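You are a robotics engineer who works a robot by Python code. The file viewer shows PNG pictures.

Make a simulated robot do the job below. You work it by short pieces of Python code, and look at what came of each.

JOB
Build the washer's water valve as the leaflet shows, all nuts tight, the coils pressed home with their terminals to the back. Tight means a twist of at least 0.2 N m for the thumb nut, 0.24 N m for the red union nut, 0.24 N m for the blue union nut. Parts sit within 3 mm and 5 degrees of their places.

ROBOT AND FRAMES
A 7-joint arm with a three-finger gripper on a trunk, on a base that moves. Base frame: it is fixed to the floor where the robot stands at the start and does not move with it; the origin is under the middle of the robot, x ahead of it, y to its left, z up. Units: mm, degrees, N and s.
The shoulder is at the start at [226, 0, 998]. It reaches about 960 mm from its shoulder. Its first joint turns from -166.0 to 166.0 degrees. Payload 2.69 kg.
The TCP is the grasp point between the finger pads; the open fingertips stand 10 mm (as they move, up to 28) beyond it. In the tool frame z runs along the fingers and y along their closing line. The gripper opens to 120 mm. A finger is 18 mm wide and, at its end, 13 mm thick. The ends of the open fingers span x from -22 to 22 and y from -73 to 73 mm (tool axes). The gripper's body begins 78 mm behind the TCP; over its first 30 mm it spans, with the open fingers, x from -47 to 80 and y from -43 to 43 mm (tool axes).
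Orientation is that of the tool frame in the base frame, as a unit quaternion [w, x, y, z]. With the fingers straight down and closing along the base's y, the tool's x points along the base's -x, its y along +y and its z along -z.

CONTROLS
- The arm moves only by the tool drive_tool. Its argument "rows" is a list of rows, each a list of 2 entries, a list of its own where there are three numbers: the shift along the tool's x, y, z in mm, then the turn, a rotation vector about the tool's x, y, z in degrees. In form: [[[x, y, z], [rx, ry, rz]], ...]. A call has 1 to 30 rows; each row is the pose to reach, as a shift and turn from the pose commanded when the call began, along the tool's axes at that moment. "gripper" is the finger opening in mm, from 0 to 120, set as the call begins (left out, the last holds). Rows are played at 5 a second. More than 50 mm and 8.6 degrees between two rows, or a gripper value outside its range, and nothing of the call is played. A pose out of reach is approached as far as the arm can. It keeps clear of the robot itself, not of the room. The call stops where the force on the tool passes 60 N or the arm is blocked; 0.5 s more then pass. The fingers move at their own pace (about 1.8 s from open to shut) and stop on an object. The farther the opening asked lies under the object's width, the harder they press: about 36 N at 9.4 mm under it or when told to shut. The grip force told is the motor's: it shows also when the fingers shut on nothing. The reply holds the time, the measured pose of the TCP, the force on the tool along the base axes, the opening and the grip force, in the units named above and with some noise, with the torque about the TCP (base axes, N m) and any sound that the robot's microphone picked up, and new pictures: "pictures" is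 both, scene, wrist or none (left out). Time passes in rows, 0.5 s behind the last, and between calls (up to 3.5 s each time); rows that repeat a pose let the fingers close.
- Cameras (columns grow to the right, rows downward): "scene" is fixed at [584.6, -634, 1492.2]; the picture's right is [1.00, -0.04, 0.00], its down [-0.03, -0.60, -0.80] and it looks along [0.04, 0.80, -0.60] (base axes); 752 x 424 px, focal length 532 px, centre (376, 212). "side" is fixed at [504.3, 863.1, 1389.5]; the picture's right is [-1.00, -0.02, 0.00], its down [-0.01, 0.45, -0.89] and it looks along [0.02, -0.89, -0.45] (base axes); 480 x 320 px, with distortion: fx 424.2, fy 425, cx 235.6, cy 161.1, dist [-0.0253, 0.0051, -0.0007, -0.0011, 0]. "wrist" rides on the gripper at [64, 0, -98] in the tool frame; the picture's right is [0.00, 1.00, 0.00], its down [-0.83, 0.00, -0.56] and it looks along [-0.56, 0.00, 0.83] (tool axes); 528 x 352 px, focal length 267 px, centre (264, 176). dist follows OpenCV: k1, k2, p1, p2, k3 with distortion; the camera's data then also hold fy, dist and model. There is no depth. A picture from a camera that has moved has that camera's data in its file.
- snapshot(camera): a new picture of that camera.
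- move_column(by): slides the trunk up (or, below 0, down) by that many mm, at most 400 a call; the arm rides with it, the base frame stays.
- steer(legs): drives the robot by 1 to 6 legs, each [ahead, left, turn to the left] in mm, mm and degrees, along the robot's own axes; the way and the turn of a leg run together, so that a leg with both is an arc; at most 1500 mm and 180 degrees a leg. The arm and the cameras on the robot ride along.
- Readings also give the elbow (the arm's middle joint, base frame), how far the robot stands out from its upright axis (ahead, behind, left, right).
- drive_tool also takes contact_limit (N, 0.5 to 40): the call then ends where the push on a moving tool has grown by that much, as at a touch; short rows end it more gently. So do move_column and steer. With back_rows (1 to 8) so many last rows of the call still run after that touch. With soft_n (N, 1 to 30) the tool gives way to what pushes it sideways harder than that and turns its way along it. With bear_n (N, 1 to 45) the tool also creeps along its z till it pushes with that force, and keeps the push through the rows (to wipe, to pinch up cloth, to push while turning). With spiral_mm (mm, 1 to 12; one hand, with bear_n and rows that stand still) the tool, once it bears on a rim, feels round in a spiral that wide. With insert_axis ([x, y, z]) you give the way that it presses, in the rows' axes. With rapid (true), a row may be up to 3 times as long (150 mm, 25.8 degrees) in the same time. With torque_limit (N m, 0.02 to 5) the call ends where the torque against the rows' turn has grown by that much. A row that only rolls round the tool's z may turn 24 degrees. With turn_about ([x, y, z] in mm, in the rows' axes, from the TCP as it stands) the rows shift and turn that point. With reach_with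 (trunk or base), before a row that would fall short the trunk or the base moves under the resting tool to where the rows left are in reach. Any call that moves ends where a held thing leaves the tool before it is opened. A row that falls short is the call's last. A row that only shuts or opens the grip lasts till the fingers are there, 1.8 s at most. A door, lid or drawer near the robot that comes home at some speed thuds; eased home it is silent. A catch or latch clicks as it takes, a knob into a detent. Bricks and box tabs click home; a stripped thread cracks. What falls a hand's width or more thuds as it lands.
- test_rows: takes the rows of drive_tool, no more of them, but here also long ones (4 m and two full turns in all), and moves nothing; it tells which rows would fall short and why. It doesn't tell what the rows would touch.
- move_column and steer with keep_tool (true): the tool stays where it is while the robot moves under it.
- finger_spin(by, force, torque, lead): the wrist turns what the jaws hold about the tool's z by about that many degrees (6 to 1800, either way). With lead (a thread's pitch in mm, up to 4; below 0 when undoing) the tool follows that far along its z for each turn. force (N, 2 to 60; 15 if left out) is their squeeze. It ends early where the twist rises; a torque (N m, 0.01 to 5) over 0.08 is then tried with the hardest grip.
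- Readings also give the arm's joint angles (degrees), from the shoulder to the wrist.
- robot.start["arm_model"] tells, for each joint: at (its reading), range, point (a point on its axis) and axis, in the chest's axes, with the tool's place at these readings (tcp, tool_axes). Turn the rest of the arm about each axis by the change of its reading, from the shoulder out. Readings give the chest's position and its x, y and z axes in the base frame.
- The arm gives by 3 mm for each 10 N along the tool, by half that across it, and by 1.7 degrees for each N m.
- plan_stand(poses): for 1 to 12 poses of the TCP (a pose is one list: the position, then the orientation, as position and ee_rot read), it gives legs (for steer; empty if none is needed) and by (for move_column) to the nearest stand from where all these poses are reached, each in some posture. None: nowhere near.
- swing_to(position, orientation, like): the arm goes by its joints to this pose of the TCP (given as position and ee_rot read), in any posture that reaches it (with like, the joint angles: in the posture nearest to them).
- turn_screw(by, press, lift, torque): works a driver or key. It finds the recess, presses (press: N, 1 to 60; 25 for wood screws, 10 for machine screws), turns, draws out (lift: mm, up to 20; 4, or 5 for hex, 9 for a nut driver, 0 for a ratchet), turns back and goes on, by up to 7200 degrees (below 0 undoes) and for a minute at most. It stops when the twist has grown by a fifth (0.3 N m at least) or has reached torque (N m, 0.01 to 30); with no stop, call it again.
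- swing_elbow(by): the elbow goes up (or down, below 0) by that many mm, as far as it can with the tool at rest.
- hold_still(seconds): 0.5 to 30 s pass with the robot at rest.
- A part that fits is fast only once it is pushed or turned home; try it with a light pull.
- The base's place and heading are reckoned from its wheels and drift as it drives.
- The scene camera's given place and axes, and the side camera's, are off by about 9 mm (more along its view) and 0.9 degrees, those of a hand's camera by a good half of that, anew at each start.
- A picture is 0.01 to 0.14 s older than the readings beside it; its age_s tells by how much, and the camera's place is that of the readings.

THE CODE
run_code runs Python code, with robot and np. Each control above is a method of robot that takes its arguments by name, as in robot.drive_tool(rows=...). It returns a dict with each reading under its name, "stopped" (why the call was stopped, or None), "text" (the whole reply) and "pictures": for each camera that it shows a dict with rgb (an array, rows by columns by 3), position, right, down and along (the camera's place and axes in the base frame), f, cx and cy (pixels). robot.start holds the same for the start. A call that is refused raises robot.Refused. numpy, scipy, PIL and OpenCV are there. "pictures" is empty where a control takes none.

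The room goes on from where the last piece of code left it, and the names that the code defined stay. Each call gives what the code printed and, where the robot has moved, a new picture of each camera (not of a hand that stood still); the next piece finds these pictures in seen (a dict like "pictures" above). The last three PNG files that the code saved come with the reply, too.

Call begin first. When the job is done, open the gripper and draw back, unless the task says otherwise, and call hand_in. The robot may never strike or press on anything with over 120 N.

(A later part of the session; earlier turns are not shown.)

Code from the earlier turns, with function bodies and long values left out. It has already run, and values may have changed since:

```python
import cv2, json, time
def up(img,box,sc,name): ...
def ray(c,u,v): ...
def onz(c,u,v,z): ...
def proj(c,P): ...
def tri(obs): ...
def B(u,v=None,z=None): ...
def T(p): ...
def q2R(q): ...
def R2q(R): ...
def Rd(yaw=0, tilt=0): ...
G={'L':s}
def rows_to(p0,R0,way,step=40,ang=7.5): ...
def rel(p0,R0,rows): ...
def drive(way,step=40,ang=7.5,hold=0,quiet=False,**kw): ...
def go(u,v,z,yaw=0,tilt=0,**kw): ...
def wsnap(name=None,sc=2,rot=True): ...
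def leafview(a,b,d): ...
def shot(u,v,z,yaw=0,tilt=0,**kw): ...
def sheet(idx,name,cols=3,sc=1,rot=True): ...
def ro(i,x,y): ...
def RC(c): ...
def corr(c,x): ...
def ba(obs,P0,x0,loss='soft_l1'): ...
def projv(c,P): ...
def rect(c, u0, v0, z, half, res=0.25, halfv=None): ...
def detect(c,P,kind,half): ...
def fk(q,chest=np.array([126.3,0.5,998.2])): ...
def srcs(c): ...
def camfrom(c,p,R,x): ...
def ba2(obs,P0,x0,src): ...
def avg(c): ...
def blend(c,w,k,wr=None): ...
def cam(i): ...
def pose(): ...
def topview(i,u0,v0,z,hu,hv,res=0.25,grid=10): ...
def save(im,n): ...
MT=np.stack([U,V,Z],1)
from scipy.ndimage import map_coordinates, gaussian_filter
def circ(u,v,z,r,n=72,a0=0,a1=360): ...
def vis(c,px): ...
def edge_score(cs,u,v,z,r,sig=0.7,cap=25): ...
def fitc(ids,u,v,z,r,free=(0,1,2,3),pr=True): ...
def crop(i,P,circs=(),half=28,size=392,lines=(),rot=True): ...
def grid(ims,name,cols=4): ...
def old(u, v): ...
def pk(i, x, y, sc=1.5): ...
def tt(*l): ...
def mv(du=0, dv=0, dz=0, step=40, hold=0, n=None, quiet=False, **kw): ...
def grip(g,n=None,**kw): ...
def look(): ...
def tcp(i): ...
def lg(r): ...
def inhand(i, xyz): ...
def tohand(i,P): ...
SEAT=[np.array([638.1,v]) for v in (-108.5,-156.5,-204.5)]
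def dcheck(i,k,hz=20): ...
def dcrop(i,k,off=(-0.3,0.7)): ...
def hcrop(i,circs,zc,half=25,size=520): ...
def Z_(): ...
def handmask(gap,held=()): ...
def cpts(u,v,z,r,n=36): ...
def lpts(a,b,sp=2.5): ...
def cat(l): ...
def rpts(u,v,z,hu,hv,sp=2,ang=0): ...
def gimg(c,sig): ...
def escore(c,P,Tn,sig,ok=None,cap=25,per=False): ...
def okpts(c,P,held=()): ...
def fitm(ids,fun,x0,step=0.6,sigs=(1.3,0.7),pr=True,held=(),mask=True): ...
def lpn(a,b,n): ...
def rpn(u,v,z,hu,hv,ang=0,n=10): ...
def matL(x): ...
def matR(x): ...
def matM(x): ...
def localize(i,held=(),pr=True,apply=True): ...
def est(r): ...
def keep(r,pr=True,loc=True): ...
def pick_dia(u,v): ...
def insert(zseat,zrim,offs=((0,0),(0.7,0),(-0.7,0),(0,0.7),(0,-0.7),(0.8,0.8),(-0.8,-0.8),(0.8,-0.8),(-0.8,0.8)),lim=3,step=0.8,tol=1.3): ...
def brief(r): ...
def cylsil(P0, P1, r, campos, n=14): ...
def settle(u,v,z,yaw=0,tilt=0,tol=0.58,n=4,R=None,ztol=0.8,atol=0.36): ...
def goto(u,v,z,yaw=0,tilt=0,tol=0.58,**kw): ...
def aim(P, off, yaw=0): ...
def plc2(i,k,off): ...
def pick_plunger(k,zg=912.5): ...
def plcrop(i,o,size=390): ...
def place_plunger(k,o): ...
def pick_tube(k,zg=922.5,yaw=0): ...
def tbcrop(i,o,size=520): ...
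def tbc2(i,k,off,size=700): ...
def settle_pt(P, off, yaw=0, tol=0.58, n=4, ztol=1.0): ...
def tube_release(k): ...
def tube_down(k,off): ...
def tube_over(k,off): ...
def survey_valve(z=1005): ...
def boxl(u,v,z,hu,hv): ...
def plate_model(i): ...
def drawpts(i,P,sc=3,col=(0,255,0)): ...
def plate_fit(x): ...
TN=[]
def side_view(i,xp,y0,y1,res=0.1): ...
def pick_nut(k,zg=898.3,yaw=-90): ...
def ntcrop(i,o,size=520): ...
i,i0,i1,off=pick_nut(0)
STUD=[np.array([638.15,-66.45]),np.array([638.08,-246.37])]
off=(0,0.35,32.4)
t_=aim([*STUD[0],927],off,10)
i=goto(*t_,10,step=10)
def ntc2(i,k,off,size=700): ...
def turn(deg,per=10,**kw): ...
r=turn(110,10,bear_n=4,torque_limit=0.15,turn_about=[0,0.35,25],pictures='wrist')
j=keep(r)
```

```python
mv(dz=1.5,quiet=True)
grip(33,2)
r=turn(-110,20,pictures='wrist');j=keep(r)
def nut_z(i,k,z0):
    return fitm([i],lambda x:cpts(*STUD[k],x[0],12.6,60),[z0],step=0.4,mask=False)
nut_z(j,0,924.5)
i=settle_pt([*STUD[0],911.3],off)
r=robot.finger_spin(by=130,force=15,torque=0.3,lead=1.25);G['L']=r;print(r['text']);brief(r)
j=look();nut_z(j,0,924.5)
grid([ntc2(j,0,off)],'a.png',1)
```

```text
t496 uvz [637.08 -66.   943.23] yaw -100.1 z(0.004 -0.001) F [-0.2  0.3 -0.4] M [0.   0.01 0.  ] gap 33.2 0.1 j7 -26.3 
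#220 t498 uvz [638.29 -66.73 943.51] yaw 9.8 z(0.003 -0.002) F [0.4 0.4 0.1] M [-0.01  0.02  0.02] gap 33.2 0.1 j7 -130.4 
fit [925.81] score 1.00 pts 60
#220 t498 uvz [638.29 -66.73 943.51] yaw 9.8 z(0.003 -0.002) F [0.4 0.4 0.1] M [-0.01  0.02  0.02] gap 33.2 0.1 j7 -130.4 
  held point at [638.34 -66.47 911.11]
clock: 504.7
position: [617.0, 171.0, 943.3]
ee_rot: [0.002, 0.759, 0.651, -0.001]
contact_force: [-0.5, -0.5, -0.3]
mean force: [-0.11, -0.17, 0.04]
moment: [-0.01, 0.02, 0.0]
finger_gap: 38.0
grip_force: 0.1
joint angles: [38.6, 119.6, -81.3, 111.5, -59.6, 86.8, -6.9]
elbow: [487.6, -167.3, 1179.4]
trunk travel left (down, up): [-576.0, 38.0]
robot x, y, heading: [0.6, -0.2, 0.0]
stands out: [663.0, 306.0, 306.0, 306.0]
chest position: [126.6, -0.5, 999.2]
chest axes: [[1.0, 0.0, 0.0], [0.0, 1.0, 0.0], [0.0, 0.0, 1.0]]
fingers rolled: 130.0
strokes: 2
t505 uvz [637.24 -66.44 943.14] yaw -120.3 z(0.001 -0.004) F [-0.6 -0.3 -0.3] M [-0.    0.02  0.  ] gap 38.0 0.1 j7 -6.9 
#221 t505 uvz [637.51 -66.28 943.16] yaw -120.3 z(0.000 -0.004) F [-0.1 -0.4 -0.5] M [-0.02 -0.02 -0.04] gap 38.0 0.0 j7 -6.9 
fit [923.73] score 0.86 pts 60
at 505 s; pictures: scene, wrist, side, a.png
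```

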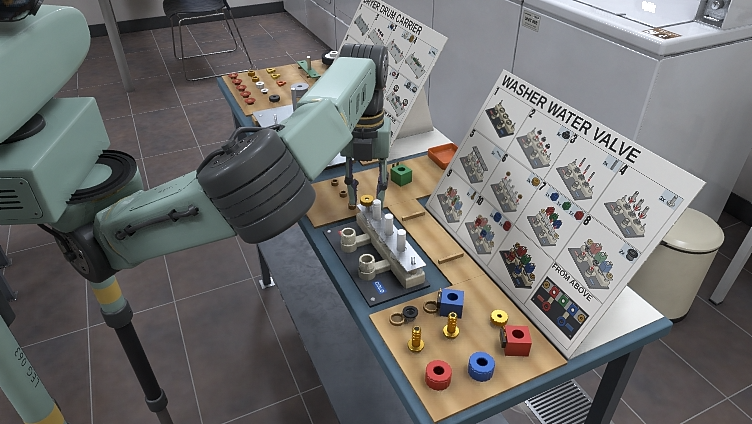

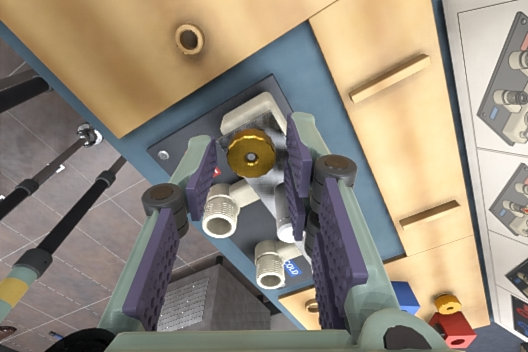

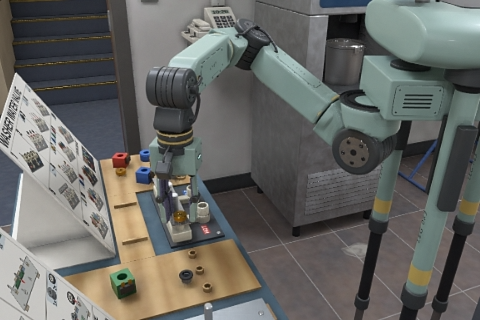

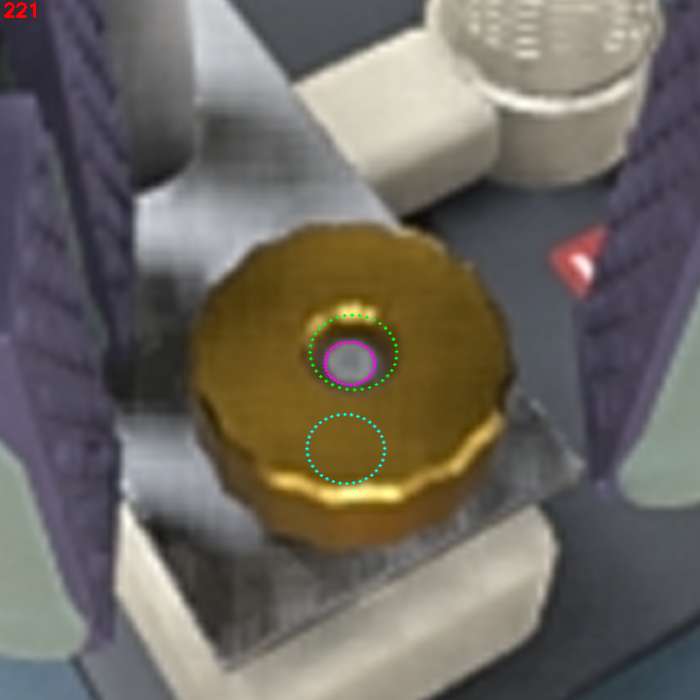

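```python
def yaw_now():
    x=MT.T@pose()[1][:,0];return np.degrees(np.arctan2(-x[1],-x[0]))
def tail(r):
    ls=r['text'].split('\n');k=[n for n,l in enumerate(ls) if l.startswith('chest axes')][0]
    return ' | '.join(ls[k+1:])
def back_to(yaw):
    d=(yaw-yaw_now())%360
    return turn(-d,22,pictures='wrist')
def strokes(xy,yaw0,off,n,by=110,torque=0.3,lead=1.25,force=15,top=None):
    for k in range(n):
        r=back_to(yaw0);j=keep(r,False)
        zb=inhand(j,off)[2]
        settle_pt([*xy,zb],off)
        r=robot.finger_spin(by=by,force=force,torque=torque,lead=lead);G['L']=r;brief(r);print('   ',tail(r))
        if r['stopped'] or r.get('fingers rolled',by)<by-8 or len(tail(r).split('|'))>2: return r
r=strokes(STUD[0],15,off,4)
j=look()
grid([ntc2(j,0,off)],'a.png',1)
```

```text
#224 t508 uvz [638.25 -66.4  943.35] yaw 15.0 z(0.002 -0.002) F [0.1 0.4 0.8] M [ 0.01 -0.    0.02] gap 38.0 0.0 j7 -135.8 
  held point at [638.21 -66.14 910.95]
t515 uvz [637.92 -65.59 944.2 ] yaw -94.7 z(-0.002 -0.003) F [ 0.3 -0.   0.1] M [-0.03  0.01  0.02] gap 38.0 0.0 j7 -31.1 
    fingers rolled: 110.0 | strokes: 2
#226 t517 uvz [637.77 -66.94 943.24] yaw 14.9 z(0.002 -0.002) F [ 0.1 -0.5  1. ] M [-0.01 -0.02  0.01] gap 38.0 0.0 j7 -135.7 
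  held point at [637.74 -66.65 910.84]
t524 uvz [637.42 -66.04 942.76] yaw -95.0 z(0.001 0.002) F [-0.2  0.1 -0.5] M [-0.01 -0.02  0.01] gap 37.7 0.0 j7 -30.9 
    fingers rolled: 110.0 | strokes: 2
#229 t527 uvz [637.95 -66.42 942.48] yaw 14.7 z(0.003 0.001) F [0.1 0.2 1.5] M [-0.03  0.02  0.03] gap 37.7 0.0 j7 -135.6 
  held point at [637.96 -66.06 910.08]
t534 uvz [637.33 -66.3  942.48] yaw -95.2 z(-0.001 0.000) F [ 0.4 -0.7 -0.1] M [ 0.01 -0.01 -0.05] gap 37.9 0.1 j7 -30.9 
    fingers rolled: 110.0 | strokes: 2
#230 t536 uvz [638.23 -66.53 942.06] yaw 15.3 z(0.001 -0.003) F [ 0.4  0.3 -0.2] M [0.01 0.02 0.01] gap 37.9 0.1 j7 -136.2 
  held point at [638.18 -66.3  909.66]
t543 uvz [637.5  -66.39 941.57] yaw -95.1 z(-0.002 -0.005) F [-0.6  0.2  0. ] M [-0.02 -0.    0.03] gap 37.9 0.1 j7 -31.1 
    fingers rolled: 110.0 | strokes: 2
#231 t543 uvz [637.7  -66.24 941.65] yaw -95.0 z(-0.002 -0.005) F [-0.  -0.3 -0.2] M [0. 0. 0.] gap 37.9 0.1 j7 -31.1
at 543 s; pictures: scene, wrist, side, a.png
```

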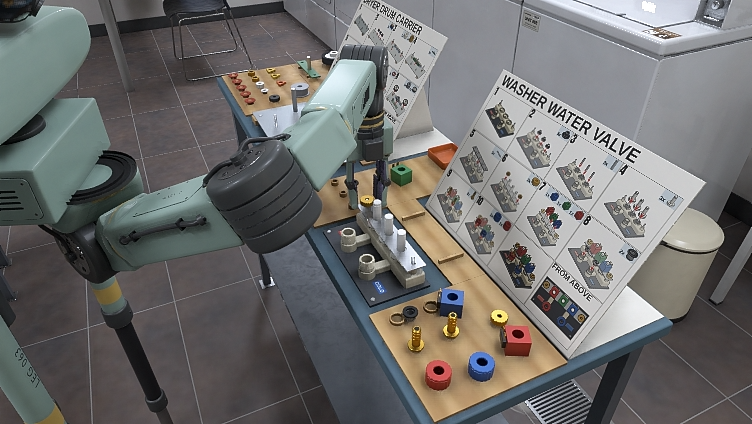

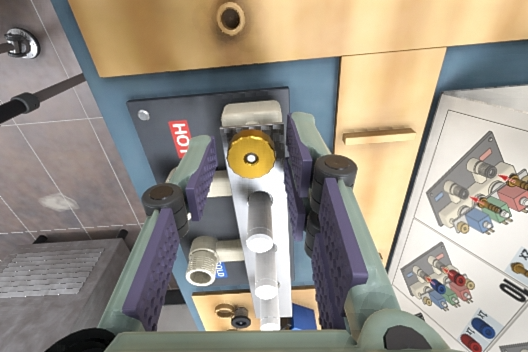

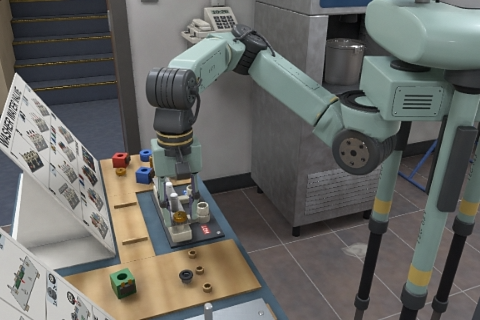

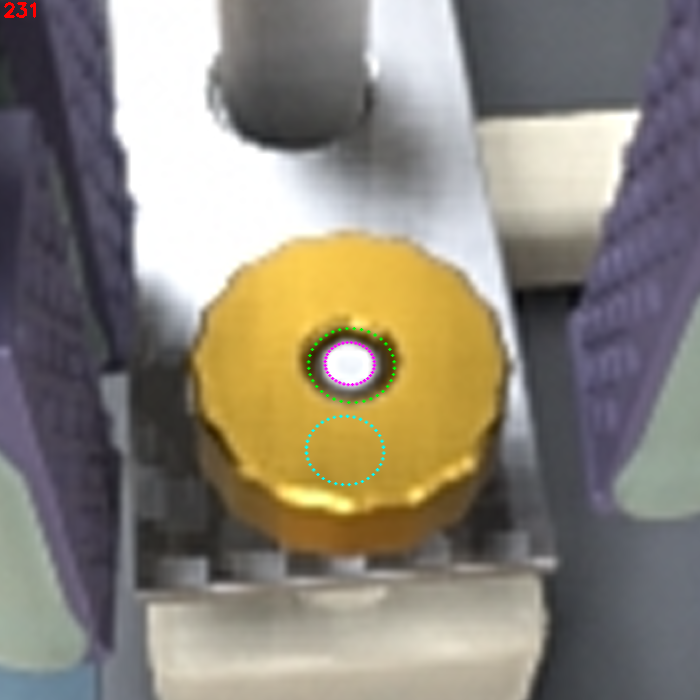

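```python
r=strokes(STUD[0],15,off,8,lead=1.0)
j=look()
grid([ntc2(j,0,off)],'a.png',1)
```

```text
#233 t545 uvz [637.64 -66.81 942.11] yaw 15.1 z(0.002 -0.000) F [ 1.  -0.4 -0.4] M [-0.01  0.02 -0.01] gap 37.9 0.1 j7 -135.9 
  held point at [637.63 -66.48 909.71]
t552 uvz [637.73 -65.99 941.06] yaw -94.9 z(0.001 -0.003) F [-0.2 -0.6  0. ] M [ 0.01 -0.    0.04] gap 37.5 0.1 j7 -31.1 
    fingers rolled: 110.0 | strokes: 2
#235 t554 uvz [637.69 -66.94 941.97] yaw 14.9 z(0.001 0.002) F [-1.4 -0.5 -0.3] M [-0.02  0.02 -0.02] gap 37.5 0.1 j7 -135.8 
  held point at [637.65 -66.54 909.57]
t561 uvz [637.31 -65.63 941.27] yaw -95.1 z(0.001 0.002) F [-0.4  0.1  0.2] M [0.   0.03 0.  ] gap 38.1 0.1 j7 -30.9 
    fingers rolled: 110.0 | strokes: 2
#236 t563 uvz [638.06 -66.56 941.53] yaw 15.4 z(0.004 -0.001) F [-0.1  0.1  0.5] M [ 0.01 -0.01  0.  ] gap 38.1 0.1 j7 -136.2 
  held point at [638.09 -66.27 909.13]
t570 uvz [637.58 -65.96 940.86] yaw -95.0 z(0.000 -0.005) F [ 0.  -0.2  0.5] M [ 0.01 -0.01 -0.01] gap 38.1 0.1 j7 -30.9 
    fingers rolled: 110.0 | strokes: 2
#239 t572 uvz [638.18 -66.17 941.58] yaw 14.9 z(0.001 -0.000) F [ 0.2 -0.1 -0.3] M [ 0.01 -0.01  0.  ] gap 38.1 0.0 j7 -135.8 
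  held point at [638.13 -65.84 909.18]
t579 uvz [637.78 -66.48 940.23] yaw -95.1 z(0.000 0.000) F [-0.5  0.3  0.3] M [ 0.03 -0.   -0.01] gap 37.7 0.0 j7 -31.0 
    fingers rolled: 110.0 | strokes: 2
#240 t581 uvz [638.22 -66.29 940.1 ] yaw 15.2 z(0.002 -0.002) F [-0.3 -0.6 -0.5] M [ 0.02  0.   -0.01] gap 37.7 0.0 j7 -135.9 
  held point at [638.18 -66.03 907.7 ]
t588 uvz [637.84 -66.   939.71] yaw -94.9 z(0.001 -0.002) F [-0.4  0.6 -0.5] M [0.01 0.01 0.01] gap 38.1 0.0 j7 -31.0 
    fingers rolled: 110.0 | strokes: 2
#241 t590 uvz [638.58 -66.57 939.99] yaw 15.2 z(0.000 -0.002) F [-0.  -0.1  0.6] M [-0.03  0.01  0.  ] gap 38.1 0.1 j7 -136.1 
  held point at [638.5  -66.29 907.59]
t597 uvz [637.38 -66.3  940.68] yaw -95.1 z(-0.002 -0.003) F [ 0.2 -0.4  0.8] M [-0.02 -0.02  0.  ] gap 38.1 0.0 j7 -30.8 
    fingers rolled: 110.0 | strokes: 2
!! large loc shift [ 0.36  0.06 -1.27  0.15  0.13 -0.28]
#242 t598 uvz [638.01 -66.85 939.6 ] yaw 15.4 z(-0.001 -0.001) F [ 1.  -0.1 -0.1] M [ 0.02 -0.01  0.02] gap 38.1 0.1 j7 -136.4 
  held point at [637.9  -66.55 907.2 ]
t605 uvz [637.21 -65.95 939.13] yaw -94.8 z(-0.002 -0.001) F [ 1.1 -0.2  0.3] M [0.02 0.02 0.02] gap 37.6 0.0 j7 -31.2 
    fingers rolled: 110.0 | strokes: 2
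#246 t609 uvz [638.14 -66.29 939.33] yaw 14.7 z(0.002 -0.001) F [-0.2 -0.1  0.2] M [-0.05 -0.04  0.  ] gap 37.6 0.1 j7 -135.4 
  held point at [638.13 -65.99 906.93]
t616 uvz [637.61 -65.6  938.72] yaw -95.3 z(-0.002 -0.005) F [-1.2 -0.5 -1.2] M [-0.01  0.02  0.  ] gap 38.0 0.0 j7 -30.4 
    fingers rolled: 110.0 | strokes: 2
#247 t617 uvz [638.1  -65.71 939.28] yaw -95.3 z(-0.002 -0.005) F [-0.1 -0.4  0.3] M [0.   0.01 0.02] gap 38.0 0.1 j7 -30.4
at 617 s; pictures: scene, wrist, side, a.png
```

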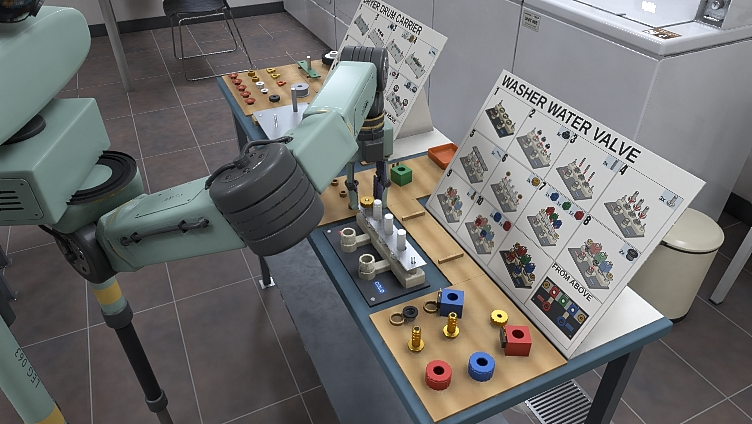

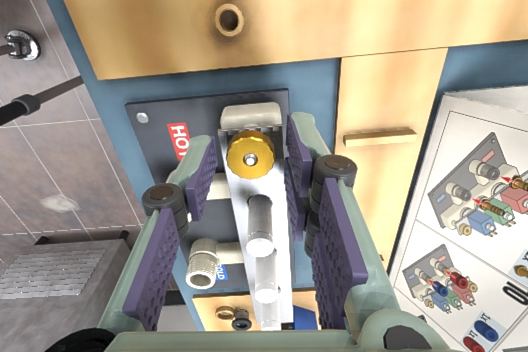

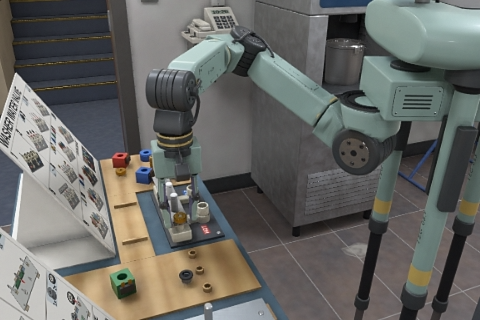

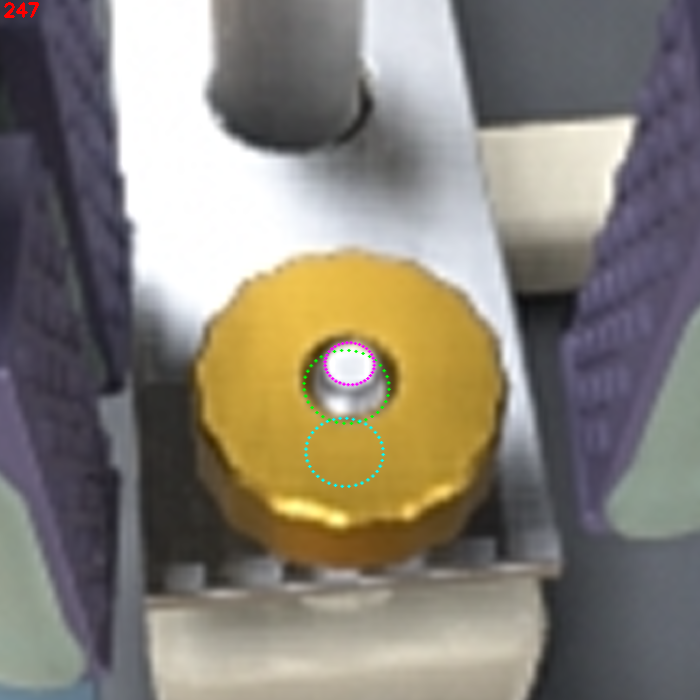

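```python
def strokes(xy,yaw0,off,n,by=110,torque=0.3,lead=1.0,force=15,zmin=907):
    for k in range(n):
        r=back_to(yaw0);j=keep(r,False)
        zb=max(zmin,inhand(j,off)[2])
        settle_pt([*xy,zb],off,ztol=0.7)
        r=robot.finger_spin(by=by,force=force,torque=torque,lead=lead);G['L']=r;brief(r);print('   ',tail(r))
        if r['stopped'] or r.get('fingers rolled',by)<by-8 or len(tail(r).split('|'))>2: return r
r=strokes(STUD[0],15,off,4,lead=1.0,zmin=907.3)
j=look()
grid([ntc2(j,0,off)],'a.png',1)
```

```text
#249 t619 uvz [637.62 -67.14 940.15] yaw 15.0 z(0.000 -0.001) F [ 0.7 -0.3  0.1] M [ 0.02  0.   -0.01] gap 38.0 0.0 j7 -135.9 
  held point at [637.54 -66.83 907.75]
t626 uvz [637.32 -65.58 939.12] yaw -94.7 z(-0.000 -0.002) F [ 0.1 -0.2 -0.2] M [-0.01  0.01  0.04] gap 38.0 0.1 j7 -31.3 
    fingers rolled: 110.0 | strokes: 2
#250 t627 uvz [637.91 -66.53 939.71] yaw 15.1 z(0.001 -0.001) F [-0.6  0.4 -0.4] M [-0.01  0.01 -0.02] gap 38.0 0.0 j7 -136.0 
  held point at [637.84 -66.24 907.31]
t634 uvz [637.17 -65.43 940.  ] yaw -95.3 z(-0.000 -0.003) F [-0.5  0.3  0.3] M [-0.02 -0.    0.  ] gap 37.7 0.1 j7 -30.5 
    fingers rolled: 110.0 | strokes: 2
#252 t636 uvz [638.08 -66.43 939.4 ] yaw 15.2 z(0.001 0.001) F [0.2 0.8 1.5] M [-0.05 -0.04  0.01] gap 37.7 0.1 j7 -136.2 
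  held point at [638.04 -66.07 907.  ]
t648 uvz [637.59 -66.63 939.56] yaw -9.8 z(0.001 -0.001) F [-0.1  0.1  0.1] M [ 0.03 -0.02  0.  ] gap 37.7 0.1 j7 -112.3 STOP:the twist at the wrist rose to the torque asked for
    fingers rolled: 17.0 | strokes: 2 | stopped: the twist at the wrist rose to the torque asked for
#253 t649 uvz [637.67 -66.73 939.24] yaw -9.8 z(0.001 -0.002) F [0.1 0.2 0.4] M [-0.01 -0.01  0.03] gap 37.7 0.0 j7 -112.3
at 649 s; pictures: scene, wrist, side, a.png
```

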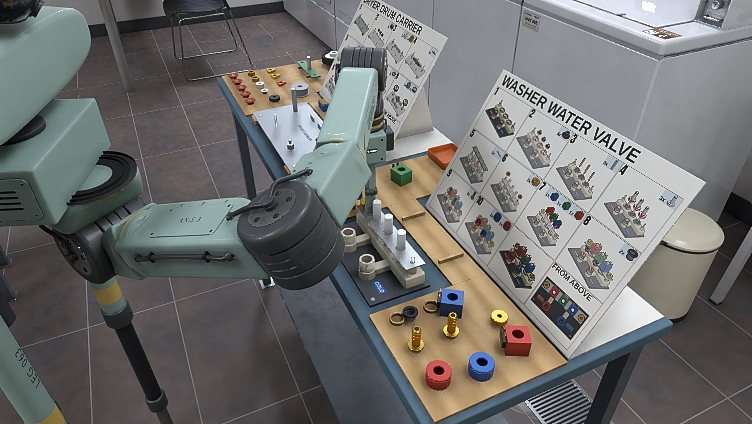

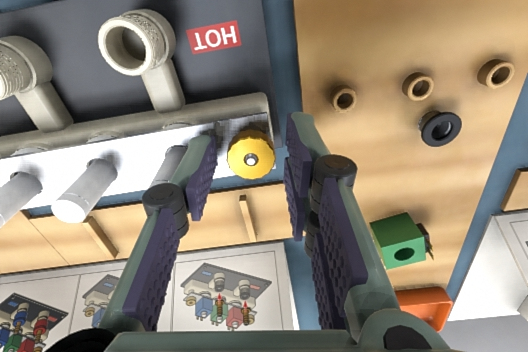

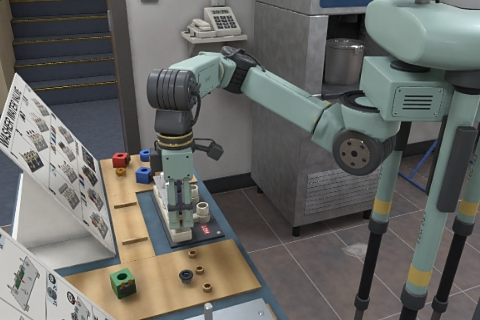

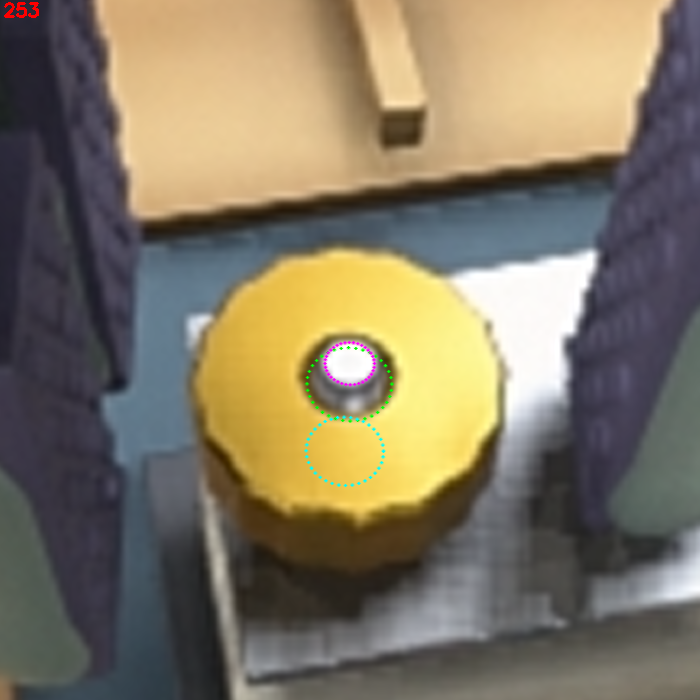

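```python
G['held']=()
mv(dz=60,step=12,quiet=True)
go(660,-200,1000,-60,quiet=True)
i,i0,i1,off=pick_nut(1)
ims=[ntcrop(i1,off)]
off=(0,0.35,off[2])
mv(-15,0,75,quiet=True)
t_=aim([*STUD[1],927],off,-125)
go(t_[0],t_[1],990,-125,quiet=True)
i=goto(*t_,-125,step=10);print(inhand(i,off))
r=mv(dz=-19,n=24,contact_limit=3,pictures='wrist',quiet=True);j=keep(r);print(inhand(j,off))
grid(ims+[ntc2(x,1,off,520) for x in (i,j)],'a.png',3)
```

```text
#254 t655 uvz [ 717.49 -381.85  924.34] yaw -90.3 z(-0.002 0.004) F [0.6 0.3 0. ] M [0. 0. 0.] gap 37.7 0.0 j7 -82.9 
fit [ 716.77 -380.58] score 1.07 pts 96
#256 t657 uvz [ 716.65 -381.17  898.81] yaw -89.8 z(0.007 0.001) F [-0.8 -1.1  0.1] M [ 0.01 -0.01 -0.04] gap 37.7 0.0 j7 -82.2 
t658 uvz [ 716.85 -381.54  898.75] yaw -89.8 z(0.008 0.001) F [ 0.1 -0.3 -0.1] M [0.   0.   0.02] gap 25.6 16.0 j7 -82.2 
#257 t658 uvz [ 716.53 -381.01  899.03] yaw -89.8 z(0.008 0.001) F [ 0.1 -0.3 -0.1] M [0.   0.   0.02] gap 25.6 16.0 j7 -82.2 
t660 uvz [ 716.63 -382.17  914.58] yaw -89.8 z(0.007 -0.000) F [-0.1  0.  -0.1] M [0.   0.01 0.01] gap 25.6 16.1 j7 -82.7 
bottom in hand [-0.1   0.09 33.33]
fit [-0.1   0.85] score 0.99 pts 36
#260 t664 uvz [ 637.29 -246.43  960.1 ] yaw -124.7 z(0.002 0.004) F [ 0.4 -0.1  0.2] M [-0.    0.02  0.  ] gap 25.6 15.6 j7 -25.5 
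[ 637.63 -246.51  926.77]
#261 t669 uvz [ 637.27 -246.11  944.66] yaw -124.7 z(0.001 0.003) F [-0.4  0.5  0.8] M [-0.02 -0.01  0.01] gap 25.6 16.6 j7 -25.0 STOP:stopped in row 22: contact
[ 637.61 -246.21  911.33]
at 669 s; pictures: scene, wrist, side, a.png
```

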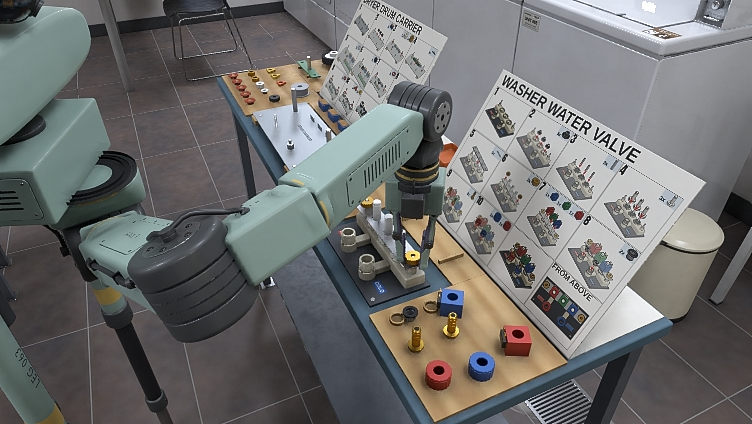

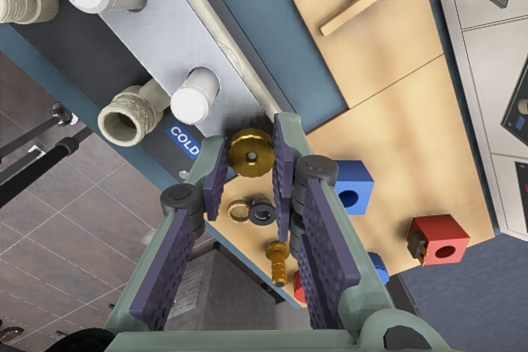

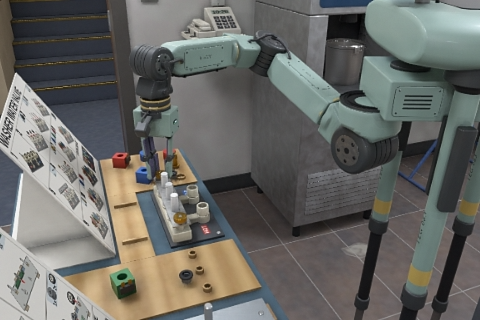

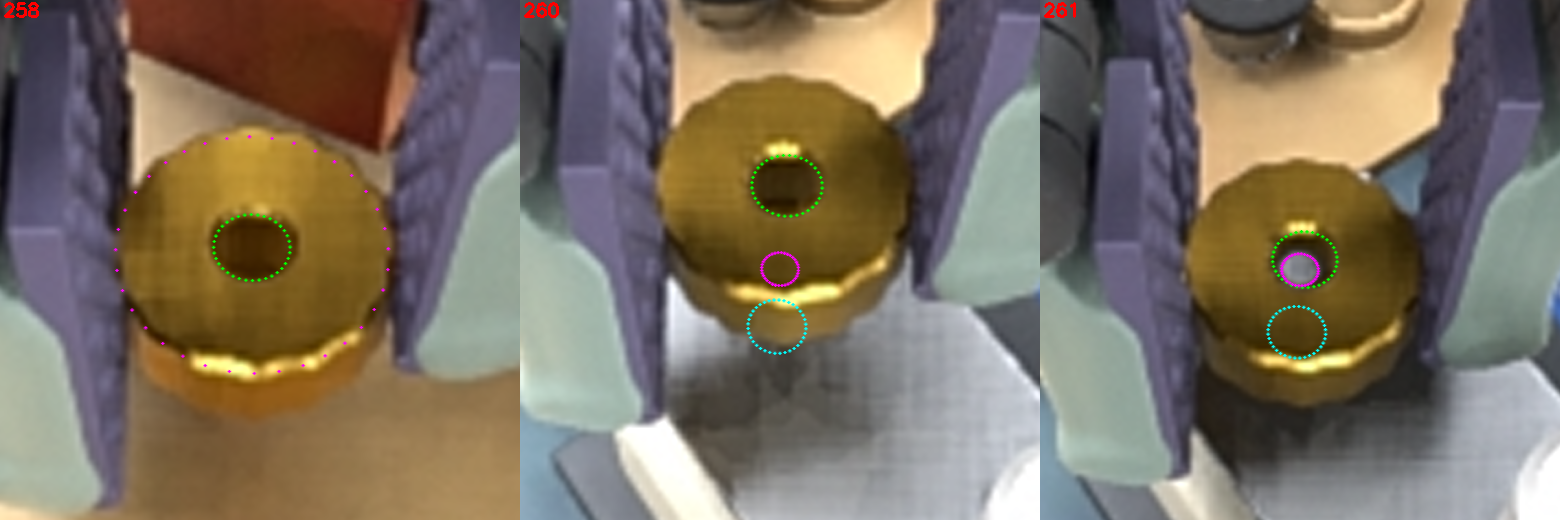

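```python
r=turn(110,10,bear_n=4,torque_limit=0.15,turn_about=[0,0.6,25],pictures='wrist');j=keep(r);print(inhand(j,off))
mv(dz=1.5,quiet=True)
grip(34,2)
off=(0,0.4,32.4)
def strokes(xy,yaw0,off,n,by=110,torque=0.3,lead=1.0,force=15,zmin=907,z0=None,vb=True):
    for k in range(n):
        r=back_to(yaw0);j=keep(r,False)
        zb=max(zmin,inhand(j,off)[2] if z0 is None else z0-k*lead*by/360)
        import io,contextlib
        with contextlib.redirect_stdout(io.StringIO()): settle_pt([*xy,zb],off,ztol=0.7)
        r=robot.finger_spin(by=by,force=force,torque=torque,lead=lead);G['L']=r
        print(k,T(pose()[0]),'yaw %.0f'%yaw_now(),'gap',r['finger_gap'],tail(r))
        if r['stopped'] or r.get('fingers rolled',by)<by-8 or len(tail(r).split('|'))>2: return r
r=strokes(STUD[1],-122,off,20,by=116,zmin=907.3,z0=911.3)
j=look()
grid([ntc2(j,1,off)],'a.png',1)
```

```text
#262 t671 uvz [ 638.01 -246.07  944.08] yaw 125.2 z(0.010 -0.000) F [0.8 0.1 2.4] M [-0.07  0.08  0.03] gap 24.9 15.9 j7 79.0 
[ 638.05 -246.27  910.75]
t672 uvz [ 637.73 -245.96  944.61] yaw 125.1 z(0.008 0.000) F [-0.1 -0.6  0.2] M [0.01 0.02 0.02] gap 34.4 0.0 j7 80.4 
0 [ 637.65 -246.43  942.91] yaw 122 gap 38.1 fingers rolled: 116.0 | strokes: 2
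1 [ 638.04 -246.14  942.95] yaw 122 gap 37.9 fingers rolled: 116.0 | strokes: 2
2 [ 637.9  -246.58  942.76] yaw 122 gap 37.9 fingers rolled: 116.0 | strokes: 2
3 [ 638.45 -245.75  942.79] yaw 122 gap 37.9 fingers rolled: 116.0 | strokes: 2
4 [ 638.26 -245.92  941.81] yaw 122 gap 37.9 fingers rolled: 116.0 | strokes: 2
5 [ 638.89 -246.39  942.47] yaw 122 gap 37.6 fingers rolled: 116.0 | strokes: 2
6 [ 638.57 -246.19  941.26] yaw 122 gap 37.7 fingers rolled: 116.0 | strokes: 2
7 [ 637.84 -246.1   939.93] yaw 122 gap 37.7 fingers rolled: 116.0 | strokes: 2
8 [ 638.02 -245.56  941.76] yaw 122 gap 37.7 fingers rolled: 116.0 | strokes: 2
9 [ 638.1  -246.3   941.27] yaw 122 gap 37.7 fingers rolled: 116.0 | strokes: 2
10 [ 638.34 -246.76  940.09] yaw 122 gap 37.9 fingers rolled: 116.0 | strokes: 2
11 [ 637.66 -245.74  939.68] yaw -162 gap 37.9 fingers rolled: 21.0 | strokes: 2 | stopped: the twist at the wrist rose to the torque asked for
#285 t799 uvz [ 638.07 -246.12  939.47] yaw -161.6 z(0.005 0.002) F [-0.5 -0.2 -0.8] M [ 0.01 -0.01 -0.02] gap 37.9 0.0 j7 13.2
at 799 s; pictures: scene, wrist, side, a.png
```

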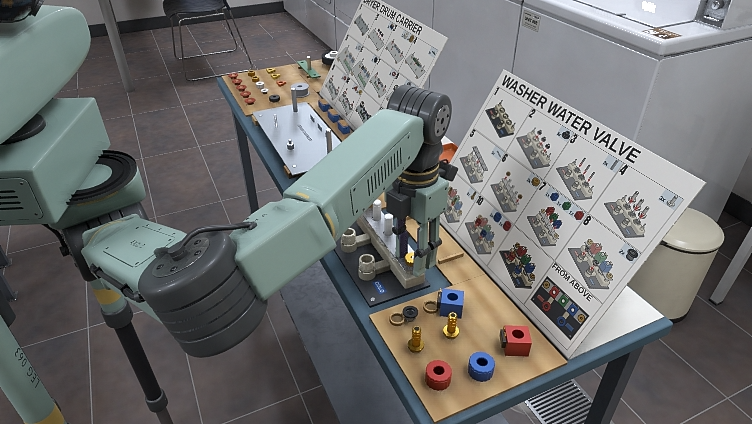

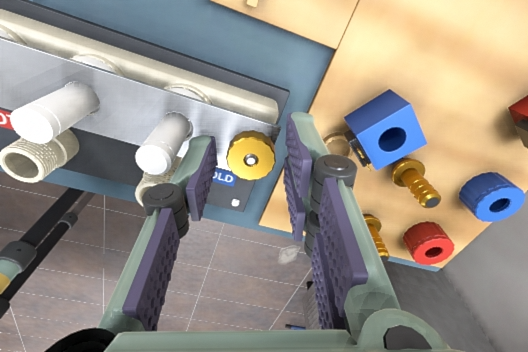

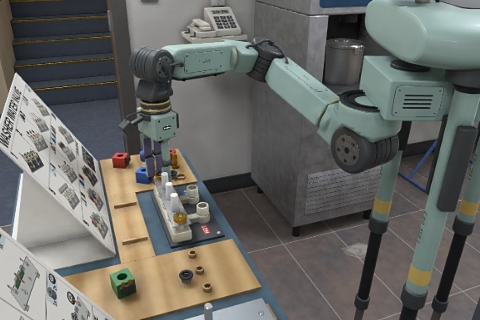

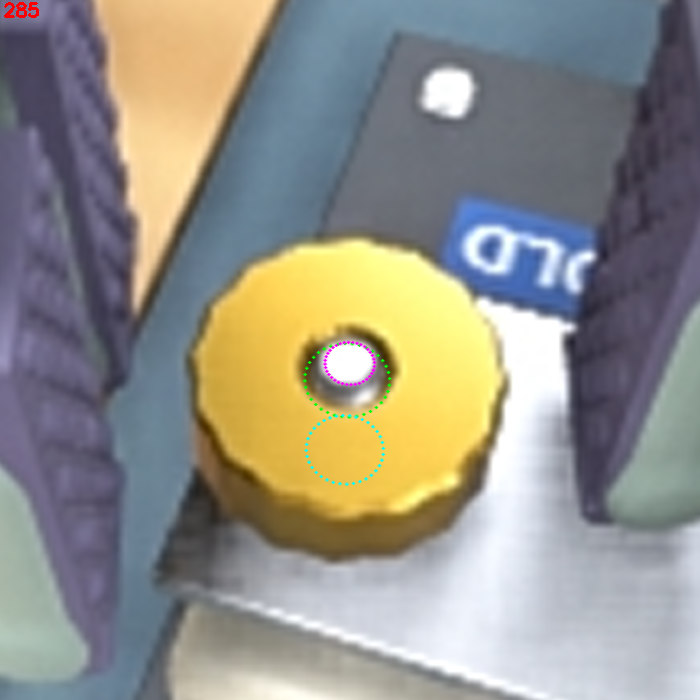

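```python
mv(dz=60,step=12,quiet=True)
go(638,-150,1000,-80,quiet=True)
t_=aim([*STUD[0],907.3],off,10)
go(t_[0],t_[1],1000,10,quiet=True)
goto(t_[0],t_[1],965,10)
goto(*t_,10,step=5,contact_limit=4)
r=robot.finger_spin(by=60,force=15,torque=0.3,lead=1.0);G['L']=r;brief(r);print(tail(r))
mv(dz=62,step=12,quiet=True)
grip(90,6)
ids=survey_valve(1000)
PF=fitm(ids,plate_fit,[638.5,-156.5,907.7,0,0],step=0.4)
TT=[fitm(ids,lambda x:cpts(*x),[*SEAT[k],944.2,7.6]) for k in range(3)]
NN=[fitm(ids,lambda x:cpts(*x,60),[*STUD[k],921,12.6]) for k in range(2)]
save(drawpts(ids[-1],plate_fit(PF)[0],2),'a.png')
```

```text
#290 t808 uvz [638.11 -66.7  964.86] yaw 10.1 z(-0.000 0.000) F [-0.3 -0.6 -0.1] M [ 0.01  0.01 -0.02] gap 37.9 0.0 j7 -130.7 
#291 t810 uvz [638.34 -66.68 939.51] yaw 10.1 z(0.000 -0.000) F [-0.3  0.2 -0.7] M [ 0.01 -0.04 -0.02] gap 37.9 0.1 j7 -131.4 
t825 uvz [637.58 -66.47 938.74] yaw -34.6 z(-0.004 -0.001) F [-0.2 -0.   1. ] M [0.01 0.01 0.02] gap 37.9 0.0 j7 -89.0 STOP:the twist at the wrist rose to the torque asked for
fingers rolled: 42.0 | strokes: 2 | stopped: the twist at the wrist rose to the torque asked for
t828 uvz [ 637.96  -65.46 1001.01] yaw -34.6 z(-0.004 0.001) F [-0.2  0.4  1.2] M [-0.02  0.04  0.01] gap 90.2 0.0 j7 -90.7 
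fit [ 637.24 -156.16  908.05   -0.18   -0.27] score 1.20 pts 528
fit [ 638.48 -109.36  943.95    7.6 ] score 1.25 pts 124
fit [ 638.17 -156.49  944.34    7.62] score 0.98 pts 180
fit [ 637.26 -203.37  944.39    7.65] score 0.99 pts 96
fit [638.41 -66.74 920.43  12.88] score 0.96 pts 173
fit [ 638.14 -245.94  922.36   12.83] score 1.21 pts 110
at 845 s; pictures: scene, wrist, side, a.png
```

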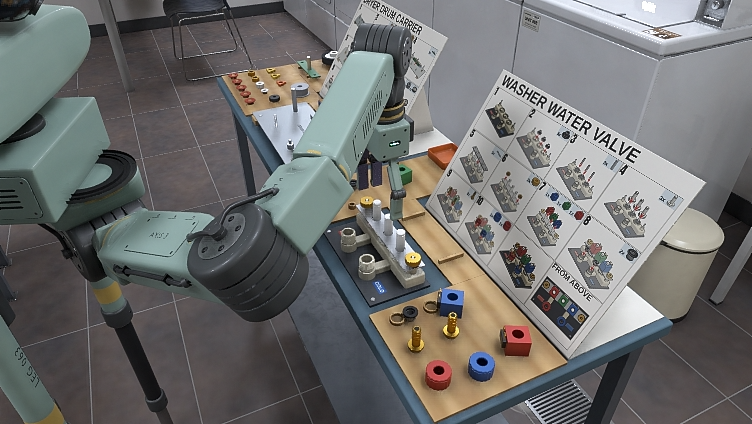

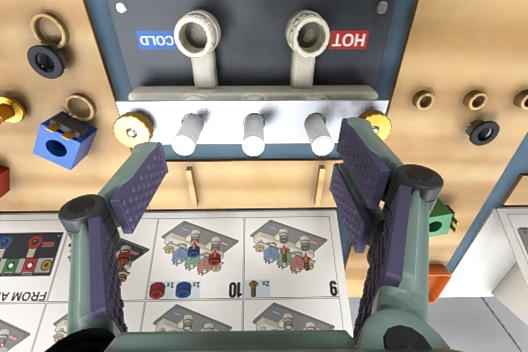

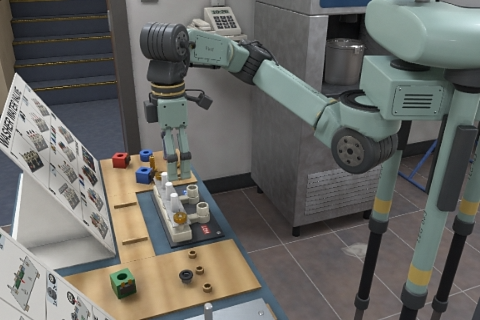

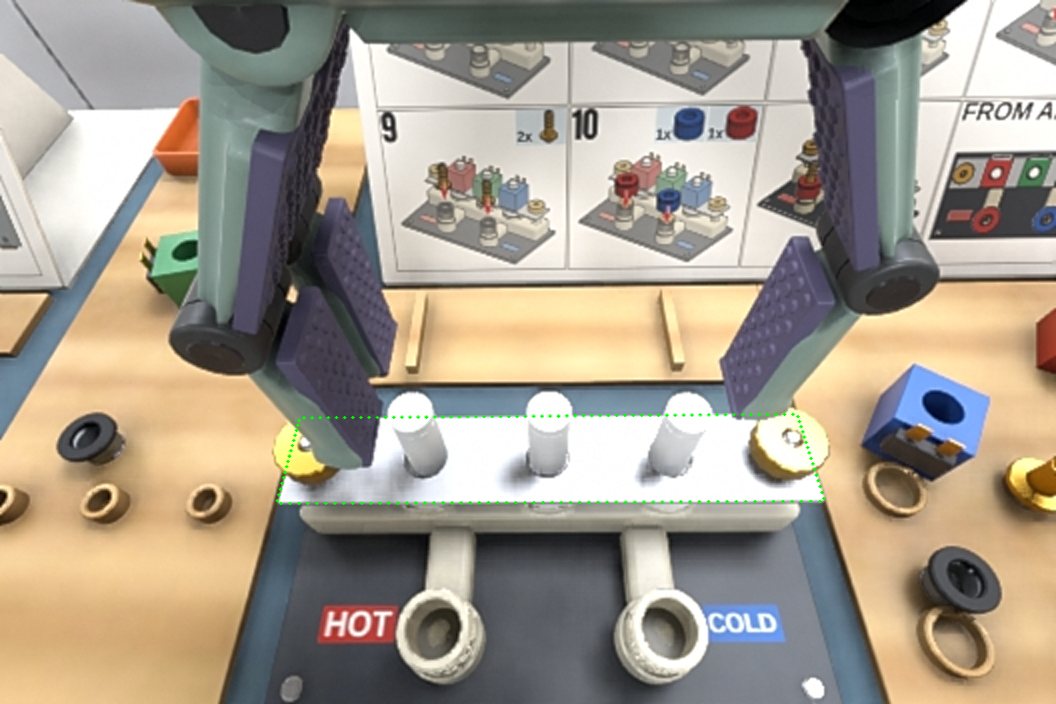

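```python
grip(38,8)
t_=aim([*STUD[1],908.3],off,-150)
go(t_[0],t_[1],1000,-150,quiet=True)
goto(t_[0],t_[1],965,-150)
i=goto(*t_,-150,step=5,contact_limit=4)
grip(15,4)
def tq(n=3):
    ms=[]
    for k in range(n):
        r=robot.drive_tool(rows=[[[0,0,0],[0,0,0]]]);ms.append(r['moment'][2])
    G['L']=r;return np.mean(ms)
def curve(step=2,n=20,lim=0.3):
    y0=yaw_now();print('0 %.3f'%tq())
    for k in range(n):
        r=turn(step,step,turn_about=[0,0.4,25]);m=tq()
        print('%.1f'%(((y0-yaw_now()+180)%360)-180),'M %.3f'%m,'F',T(r['contact_force']).round(1),'gap',r['finger_gap'],r['grip_force'],tail(r))
        if abs(m)>lim: break
i0=look()
curve(2,12,0.28)
i1=look()
grid([hcrop(x,[],22,20) for x in (i,i0,i1)],'a.png',3)
```

```text
t848 uvz [ 625.17 -156.79 1000.14] yaw -0.3 z(0.002 0.004) F [ 0.3  0.5 -0.3] M [ 0.06 -0.    0.  ] gap 38.1 0.2 j7 -133.3 
#300 t854 uvz [ 637.37 -246.27  965.51] yaw -150.0 z(-0.002 -0.002) F [ 0.5 -0.2 -1.1] M [-0.02  0.01  0.01] gap 38.1 0.1 j7 0.2 
#302 t856 uvz [ 637.78 -245.8   940.91] yaw -150.0 z(0.001 0.005) F [-0.6  0.1  0.4] M [0.03 0.02 0.02] gap 38.1 0.0 j7 0.9 
t858 uvz [ 637.86 -245.97  940.48] yaw -149.9 z(0.002 0.004) F [ 0.8 -1.8  0.5] M [-0.04 -0.01  0.02] gap 25.2 32.2 j7 0.8 
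#303 t859 uvz [ 637.95 -246.    940.81] yaw -149.9 z(0.002 0.004) F [ 1.3 -1.   0.3] M [-0.02  0.02  0.08] gap 25.2 32.4 j7 0.8 
0 0.040
1.9 M 0.120 F [ 0.9 -1.8 -0.2] gap 25.2 31.9 
3.9 M 0.120 F [ 2.5 -1.2  0.1] gap 25.2 32.2 
6.0 M 0.170 F [-0.3 -0.8 -0.4] gap 25.2 32.8 
7.8 M 0.107 F [ 1.1 -0.5 -0.6] gap 25.2 32.7 
10.3 M -0.040 F [-0.9 -1.  -0.2] gap 24.6 32.5 
11.8 M 0.150 F [-0.2 -0.8  0.6] gap 24.6 31.5 
13.8 M 0.107 F [-0.3 -2.6  0.3] gap 24.6 31.8 
16.1 M 0.123 F [-1.  -1.9  0.1] gap 24.6 32.0 
17.9 M 0.127 F [ 1.6 -2.7  0. ] gap 24.6 31.8 
19.7 M 0.147 F [ 3.  -0.9  0.5] gap 24.6 31.8 
21.9 M 0.130 F [ 2.3 -2.7  0.2] gap 24.6 32.0 
24.0 M 0.130 F [ 2.2 -3.  -0.2] gap 25.2 32.3 
#304 t877 uvz [ 638.39 -245.86  940.56] yaw -173.9 z(0.006 -0.000) F [ 1.7 -1.5 -0.4] M [-0.11 -0.08  0.09] gap 25.2 32.2 j7 24.2
at 877 s; pictures: scene, wrist, side, a.png
```

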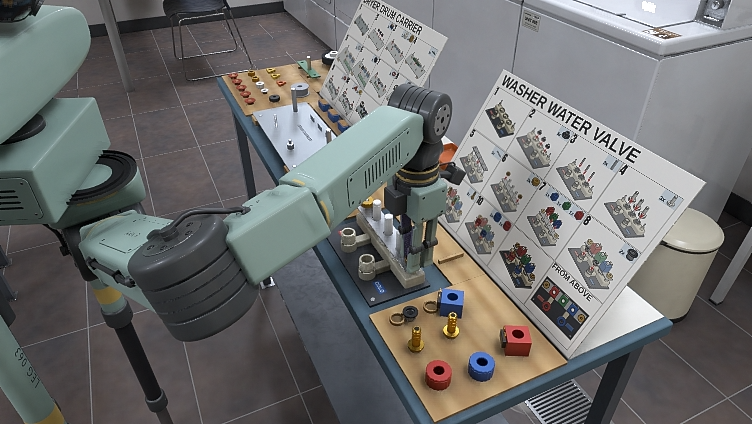

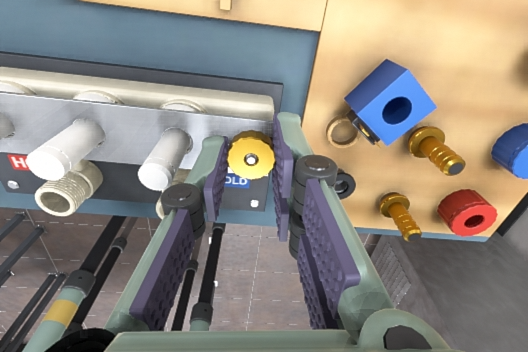

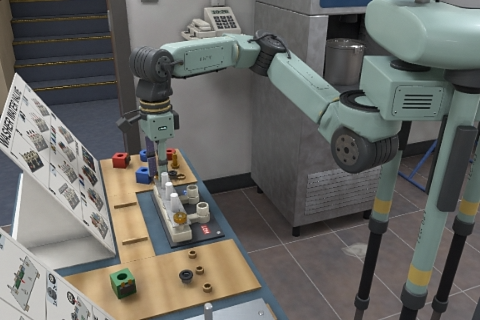

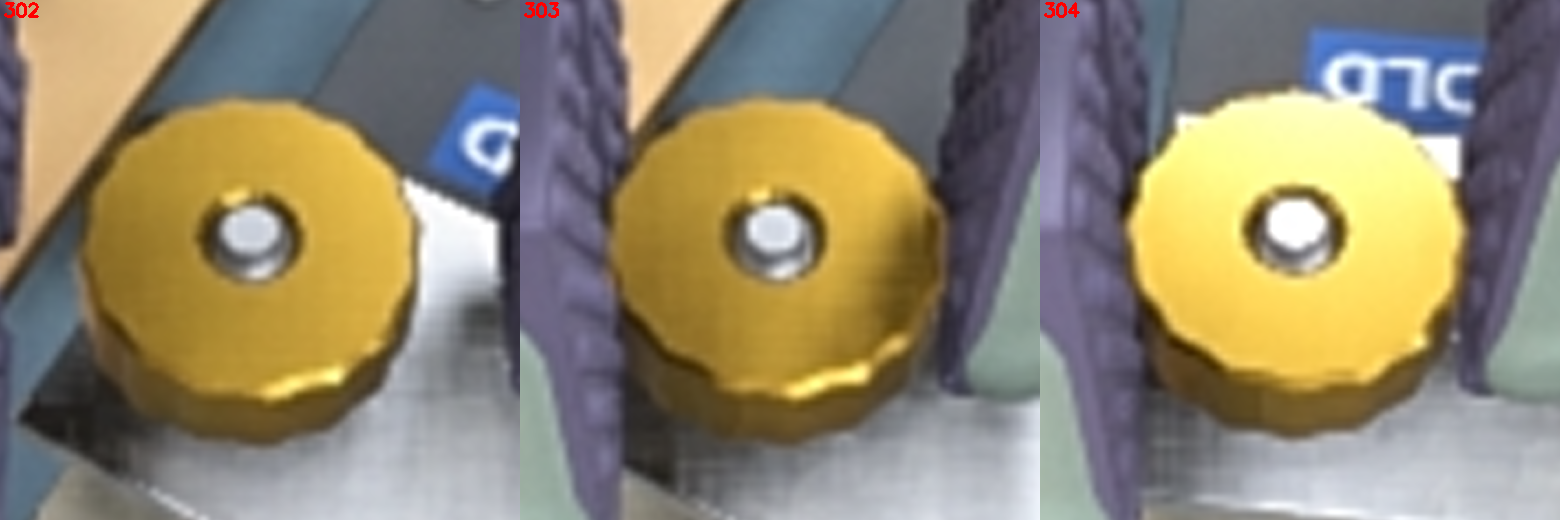

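```python
def knurl(i,xy,z,r0,dr=1.6,N=None,pr=True):
    c=cam(i);a=np.radians(np.arange(0,360,1.));rr=np.arange(r0-dr,r0+dr,0.2)
    P=np.stack([xy[0]+np.outer(np.cos(a),rr),xy[1]+np.outer(np.sin(a),rr),np.full((360,len(rr)),z)],-1)@MT.T
    px=projv(c,P).astype(np.float32);im=cv2.remap(c['rgb'].astype(np.float32),px[...,0],px[...,1],cv2.INTER_CUBIC)
    return im
def kphase(i,xy,z,r0=12.8,Ns=range(12,25)):
    im=knurl(i,xy,z,r0);g=(im[...,0]-im[...,2]).mean(1)+0.3*im.mean((1,2))
    g=g-gaussian_filter(g,10,mode='wrap');g=g/(gaussian_filter(abs(g),15,mode='wrap')+2)
    a=np.radians(np.arange(360));F={n:(g*np.exp(1j*n*a)).mean() for n in Ns}
    return F
for k in (285,302,303,304):
    x=fitm([k],lambda x:cpts(x[0],x[1],921.6,12.85,60),STUD[1],mask=False,pr=False,step=0.3)
    F=kphase(k,x,921.6);print(k,x,{n:round(abs(f),2) for n,f in F.items()},[round(np.degrees(np.angle(F[n]))/n,1) for n in (16,18)])
grid([topview(k,*STUD[1],921.6,18,18,0.092,100)[:390,:390] for k in (285,302,303,304)],'a.png',4)
```

```text
285 [ 637.8  -246.07] {12: np.float64(0.19), 13: np.float64(0.05), 14: np.float64(0.06), 15: np.float64(0.09), 16: np.float64(0.35), 17: np.float64(0.22), 18: np.float64(0.08), 19: np.float64(0.09), 20: np.float64(0.01), 21: np.float64(0.05), 22: np.float64(0.06), 23: np.float64(0.03), 24: np.float64(0.06)} [np.float64(-9.9), np.float64(-4.9)]
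302 [ 638.19 -246.36] {12: np.float64(0.11), 13: np.float64(0.04), 14: np.float64(0.07), 15: np.float64(0.07), 16: np.float64(0.38), 17: np.float64(0.11), 18: np.float64(0.17), 19: np.float64(0.07), 20: np.float64(0.03), 21: np.float64(0.01), 22: np.float64(0.04), 23: np.float64(0.02), 24: np.float64(0.02)} [np.float64(-9.4), np.float64(-5.0)]
303 [ 637.9  -246.18] {12: np.float64(0.16), 13: np.float64(0.12), 14: np.float64(0.02), 15: np.float64(0.15), 16: np.float64(0.34), 17: np.float64(0.13), 18: np.float64(0.18), 19: np.float64(0.08), 20: np.float64(0.03), 21: np.float64(0.05), 22: np.float64(0.05), 23: np.float64(0.01), 24: np.float64(0.04)} [np.float64(-9.6), np.float64(-5.3)]
304 [ 637.6  -246.23] {12: np.float64(0.17), 13: np.float64(0.06), 14: np.float64(0.07), 15: np.float64(0.1), 16: np.float64(0.4), 17: np.float64(0.13), 18: np.float64(0.1), 19: np.float64(0.04), 20: np.float64(0.02), 21: np.float64(0.03), 22: np.float64(0.05), 23: np.float64(0.05), 24: np.float64(0.01)} [np.float64(4.9), np.float64(9.7)]
at 877 s; pictures: a.png
```

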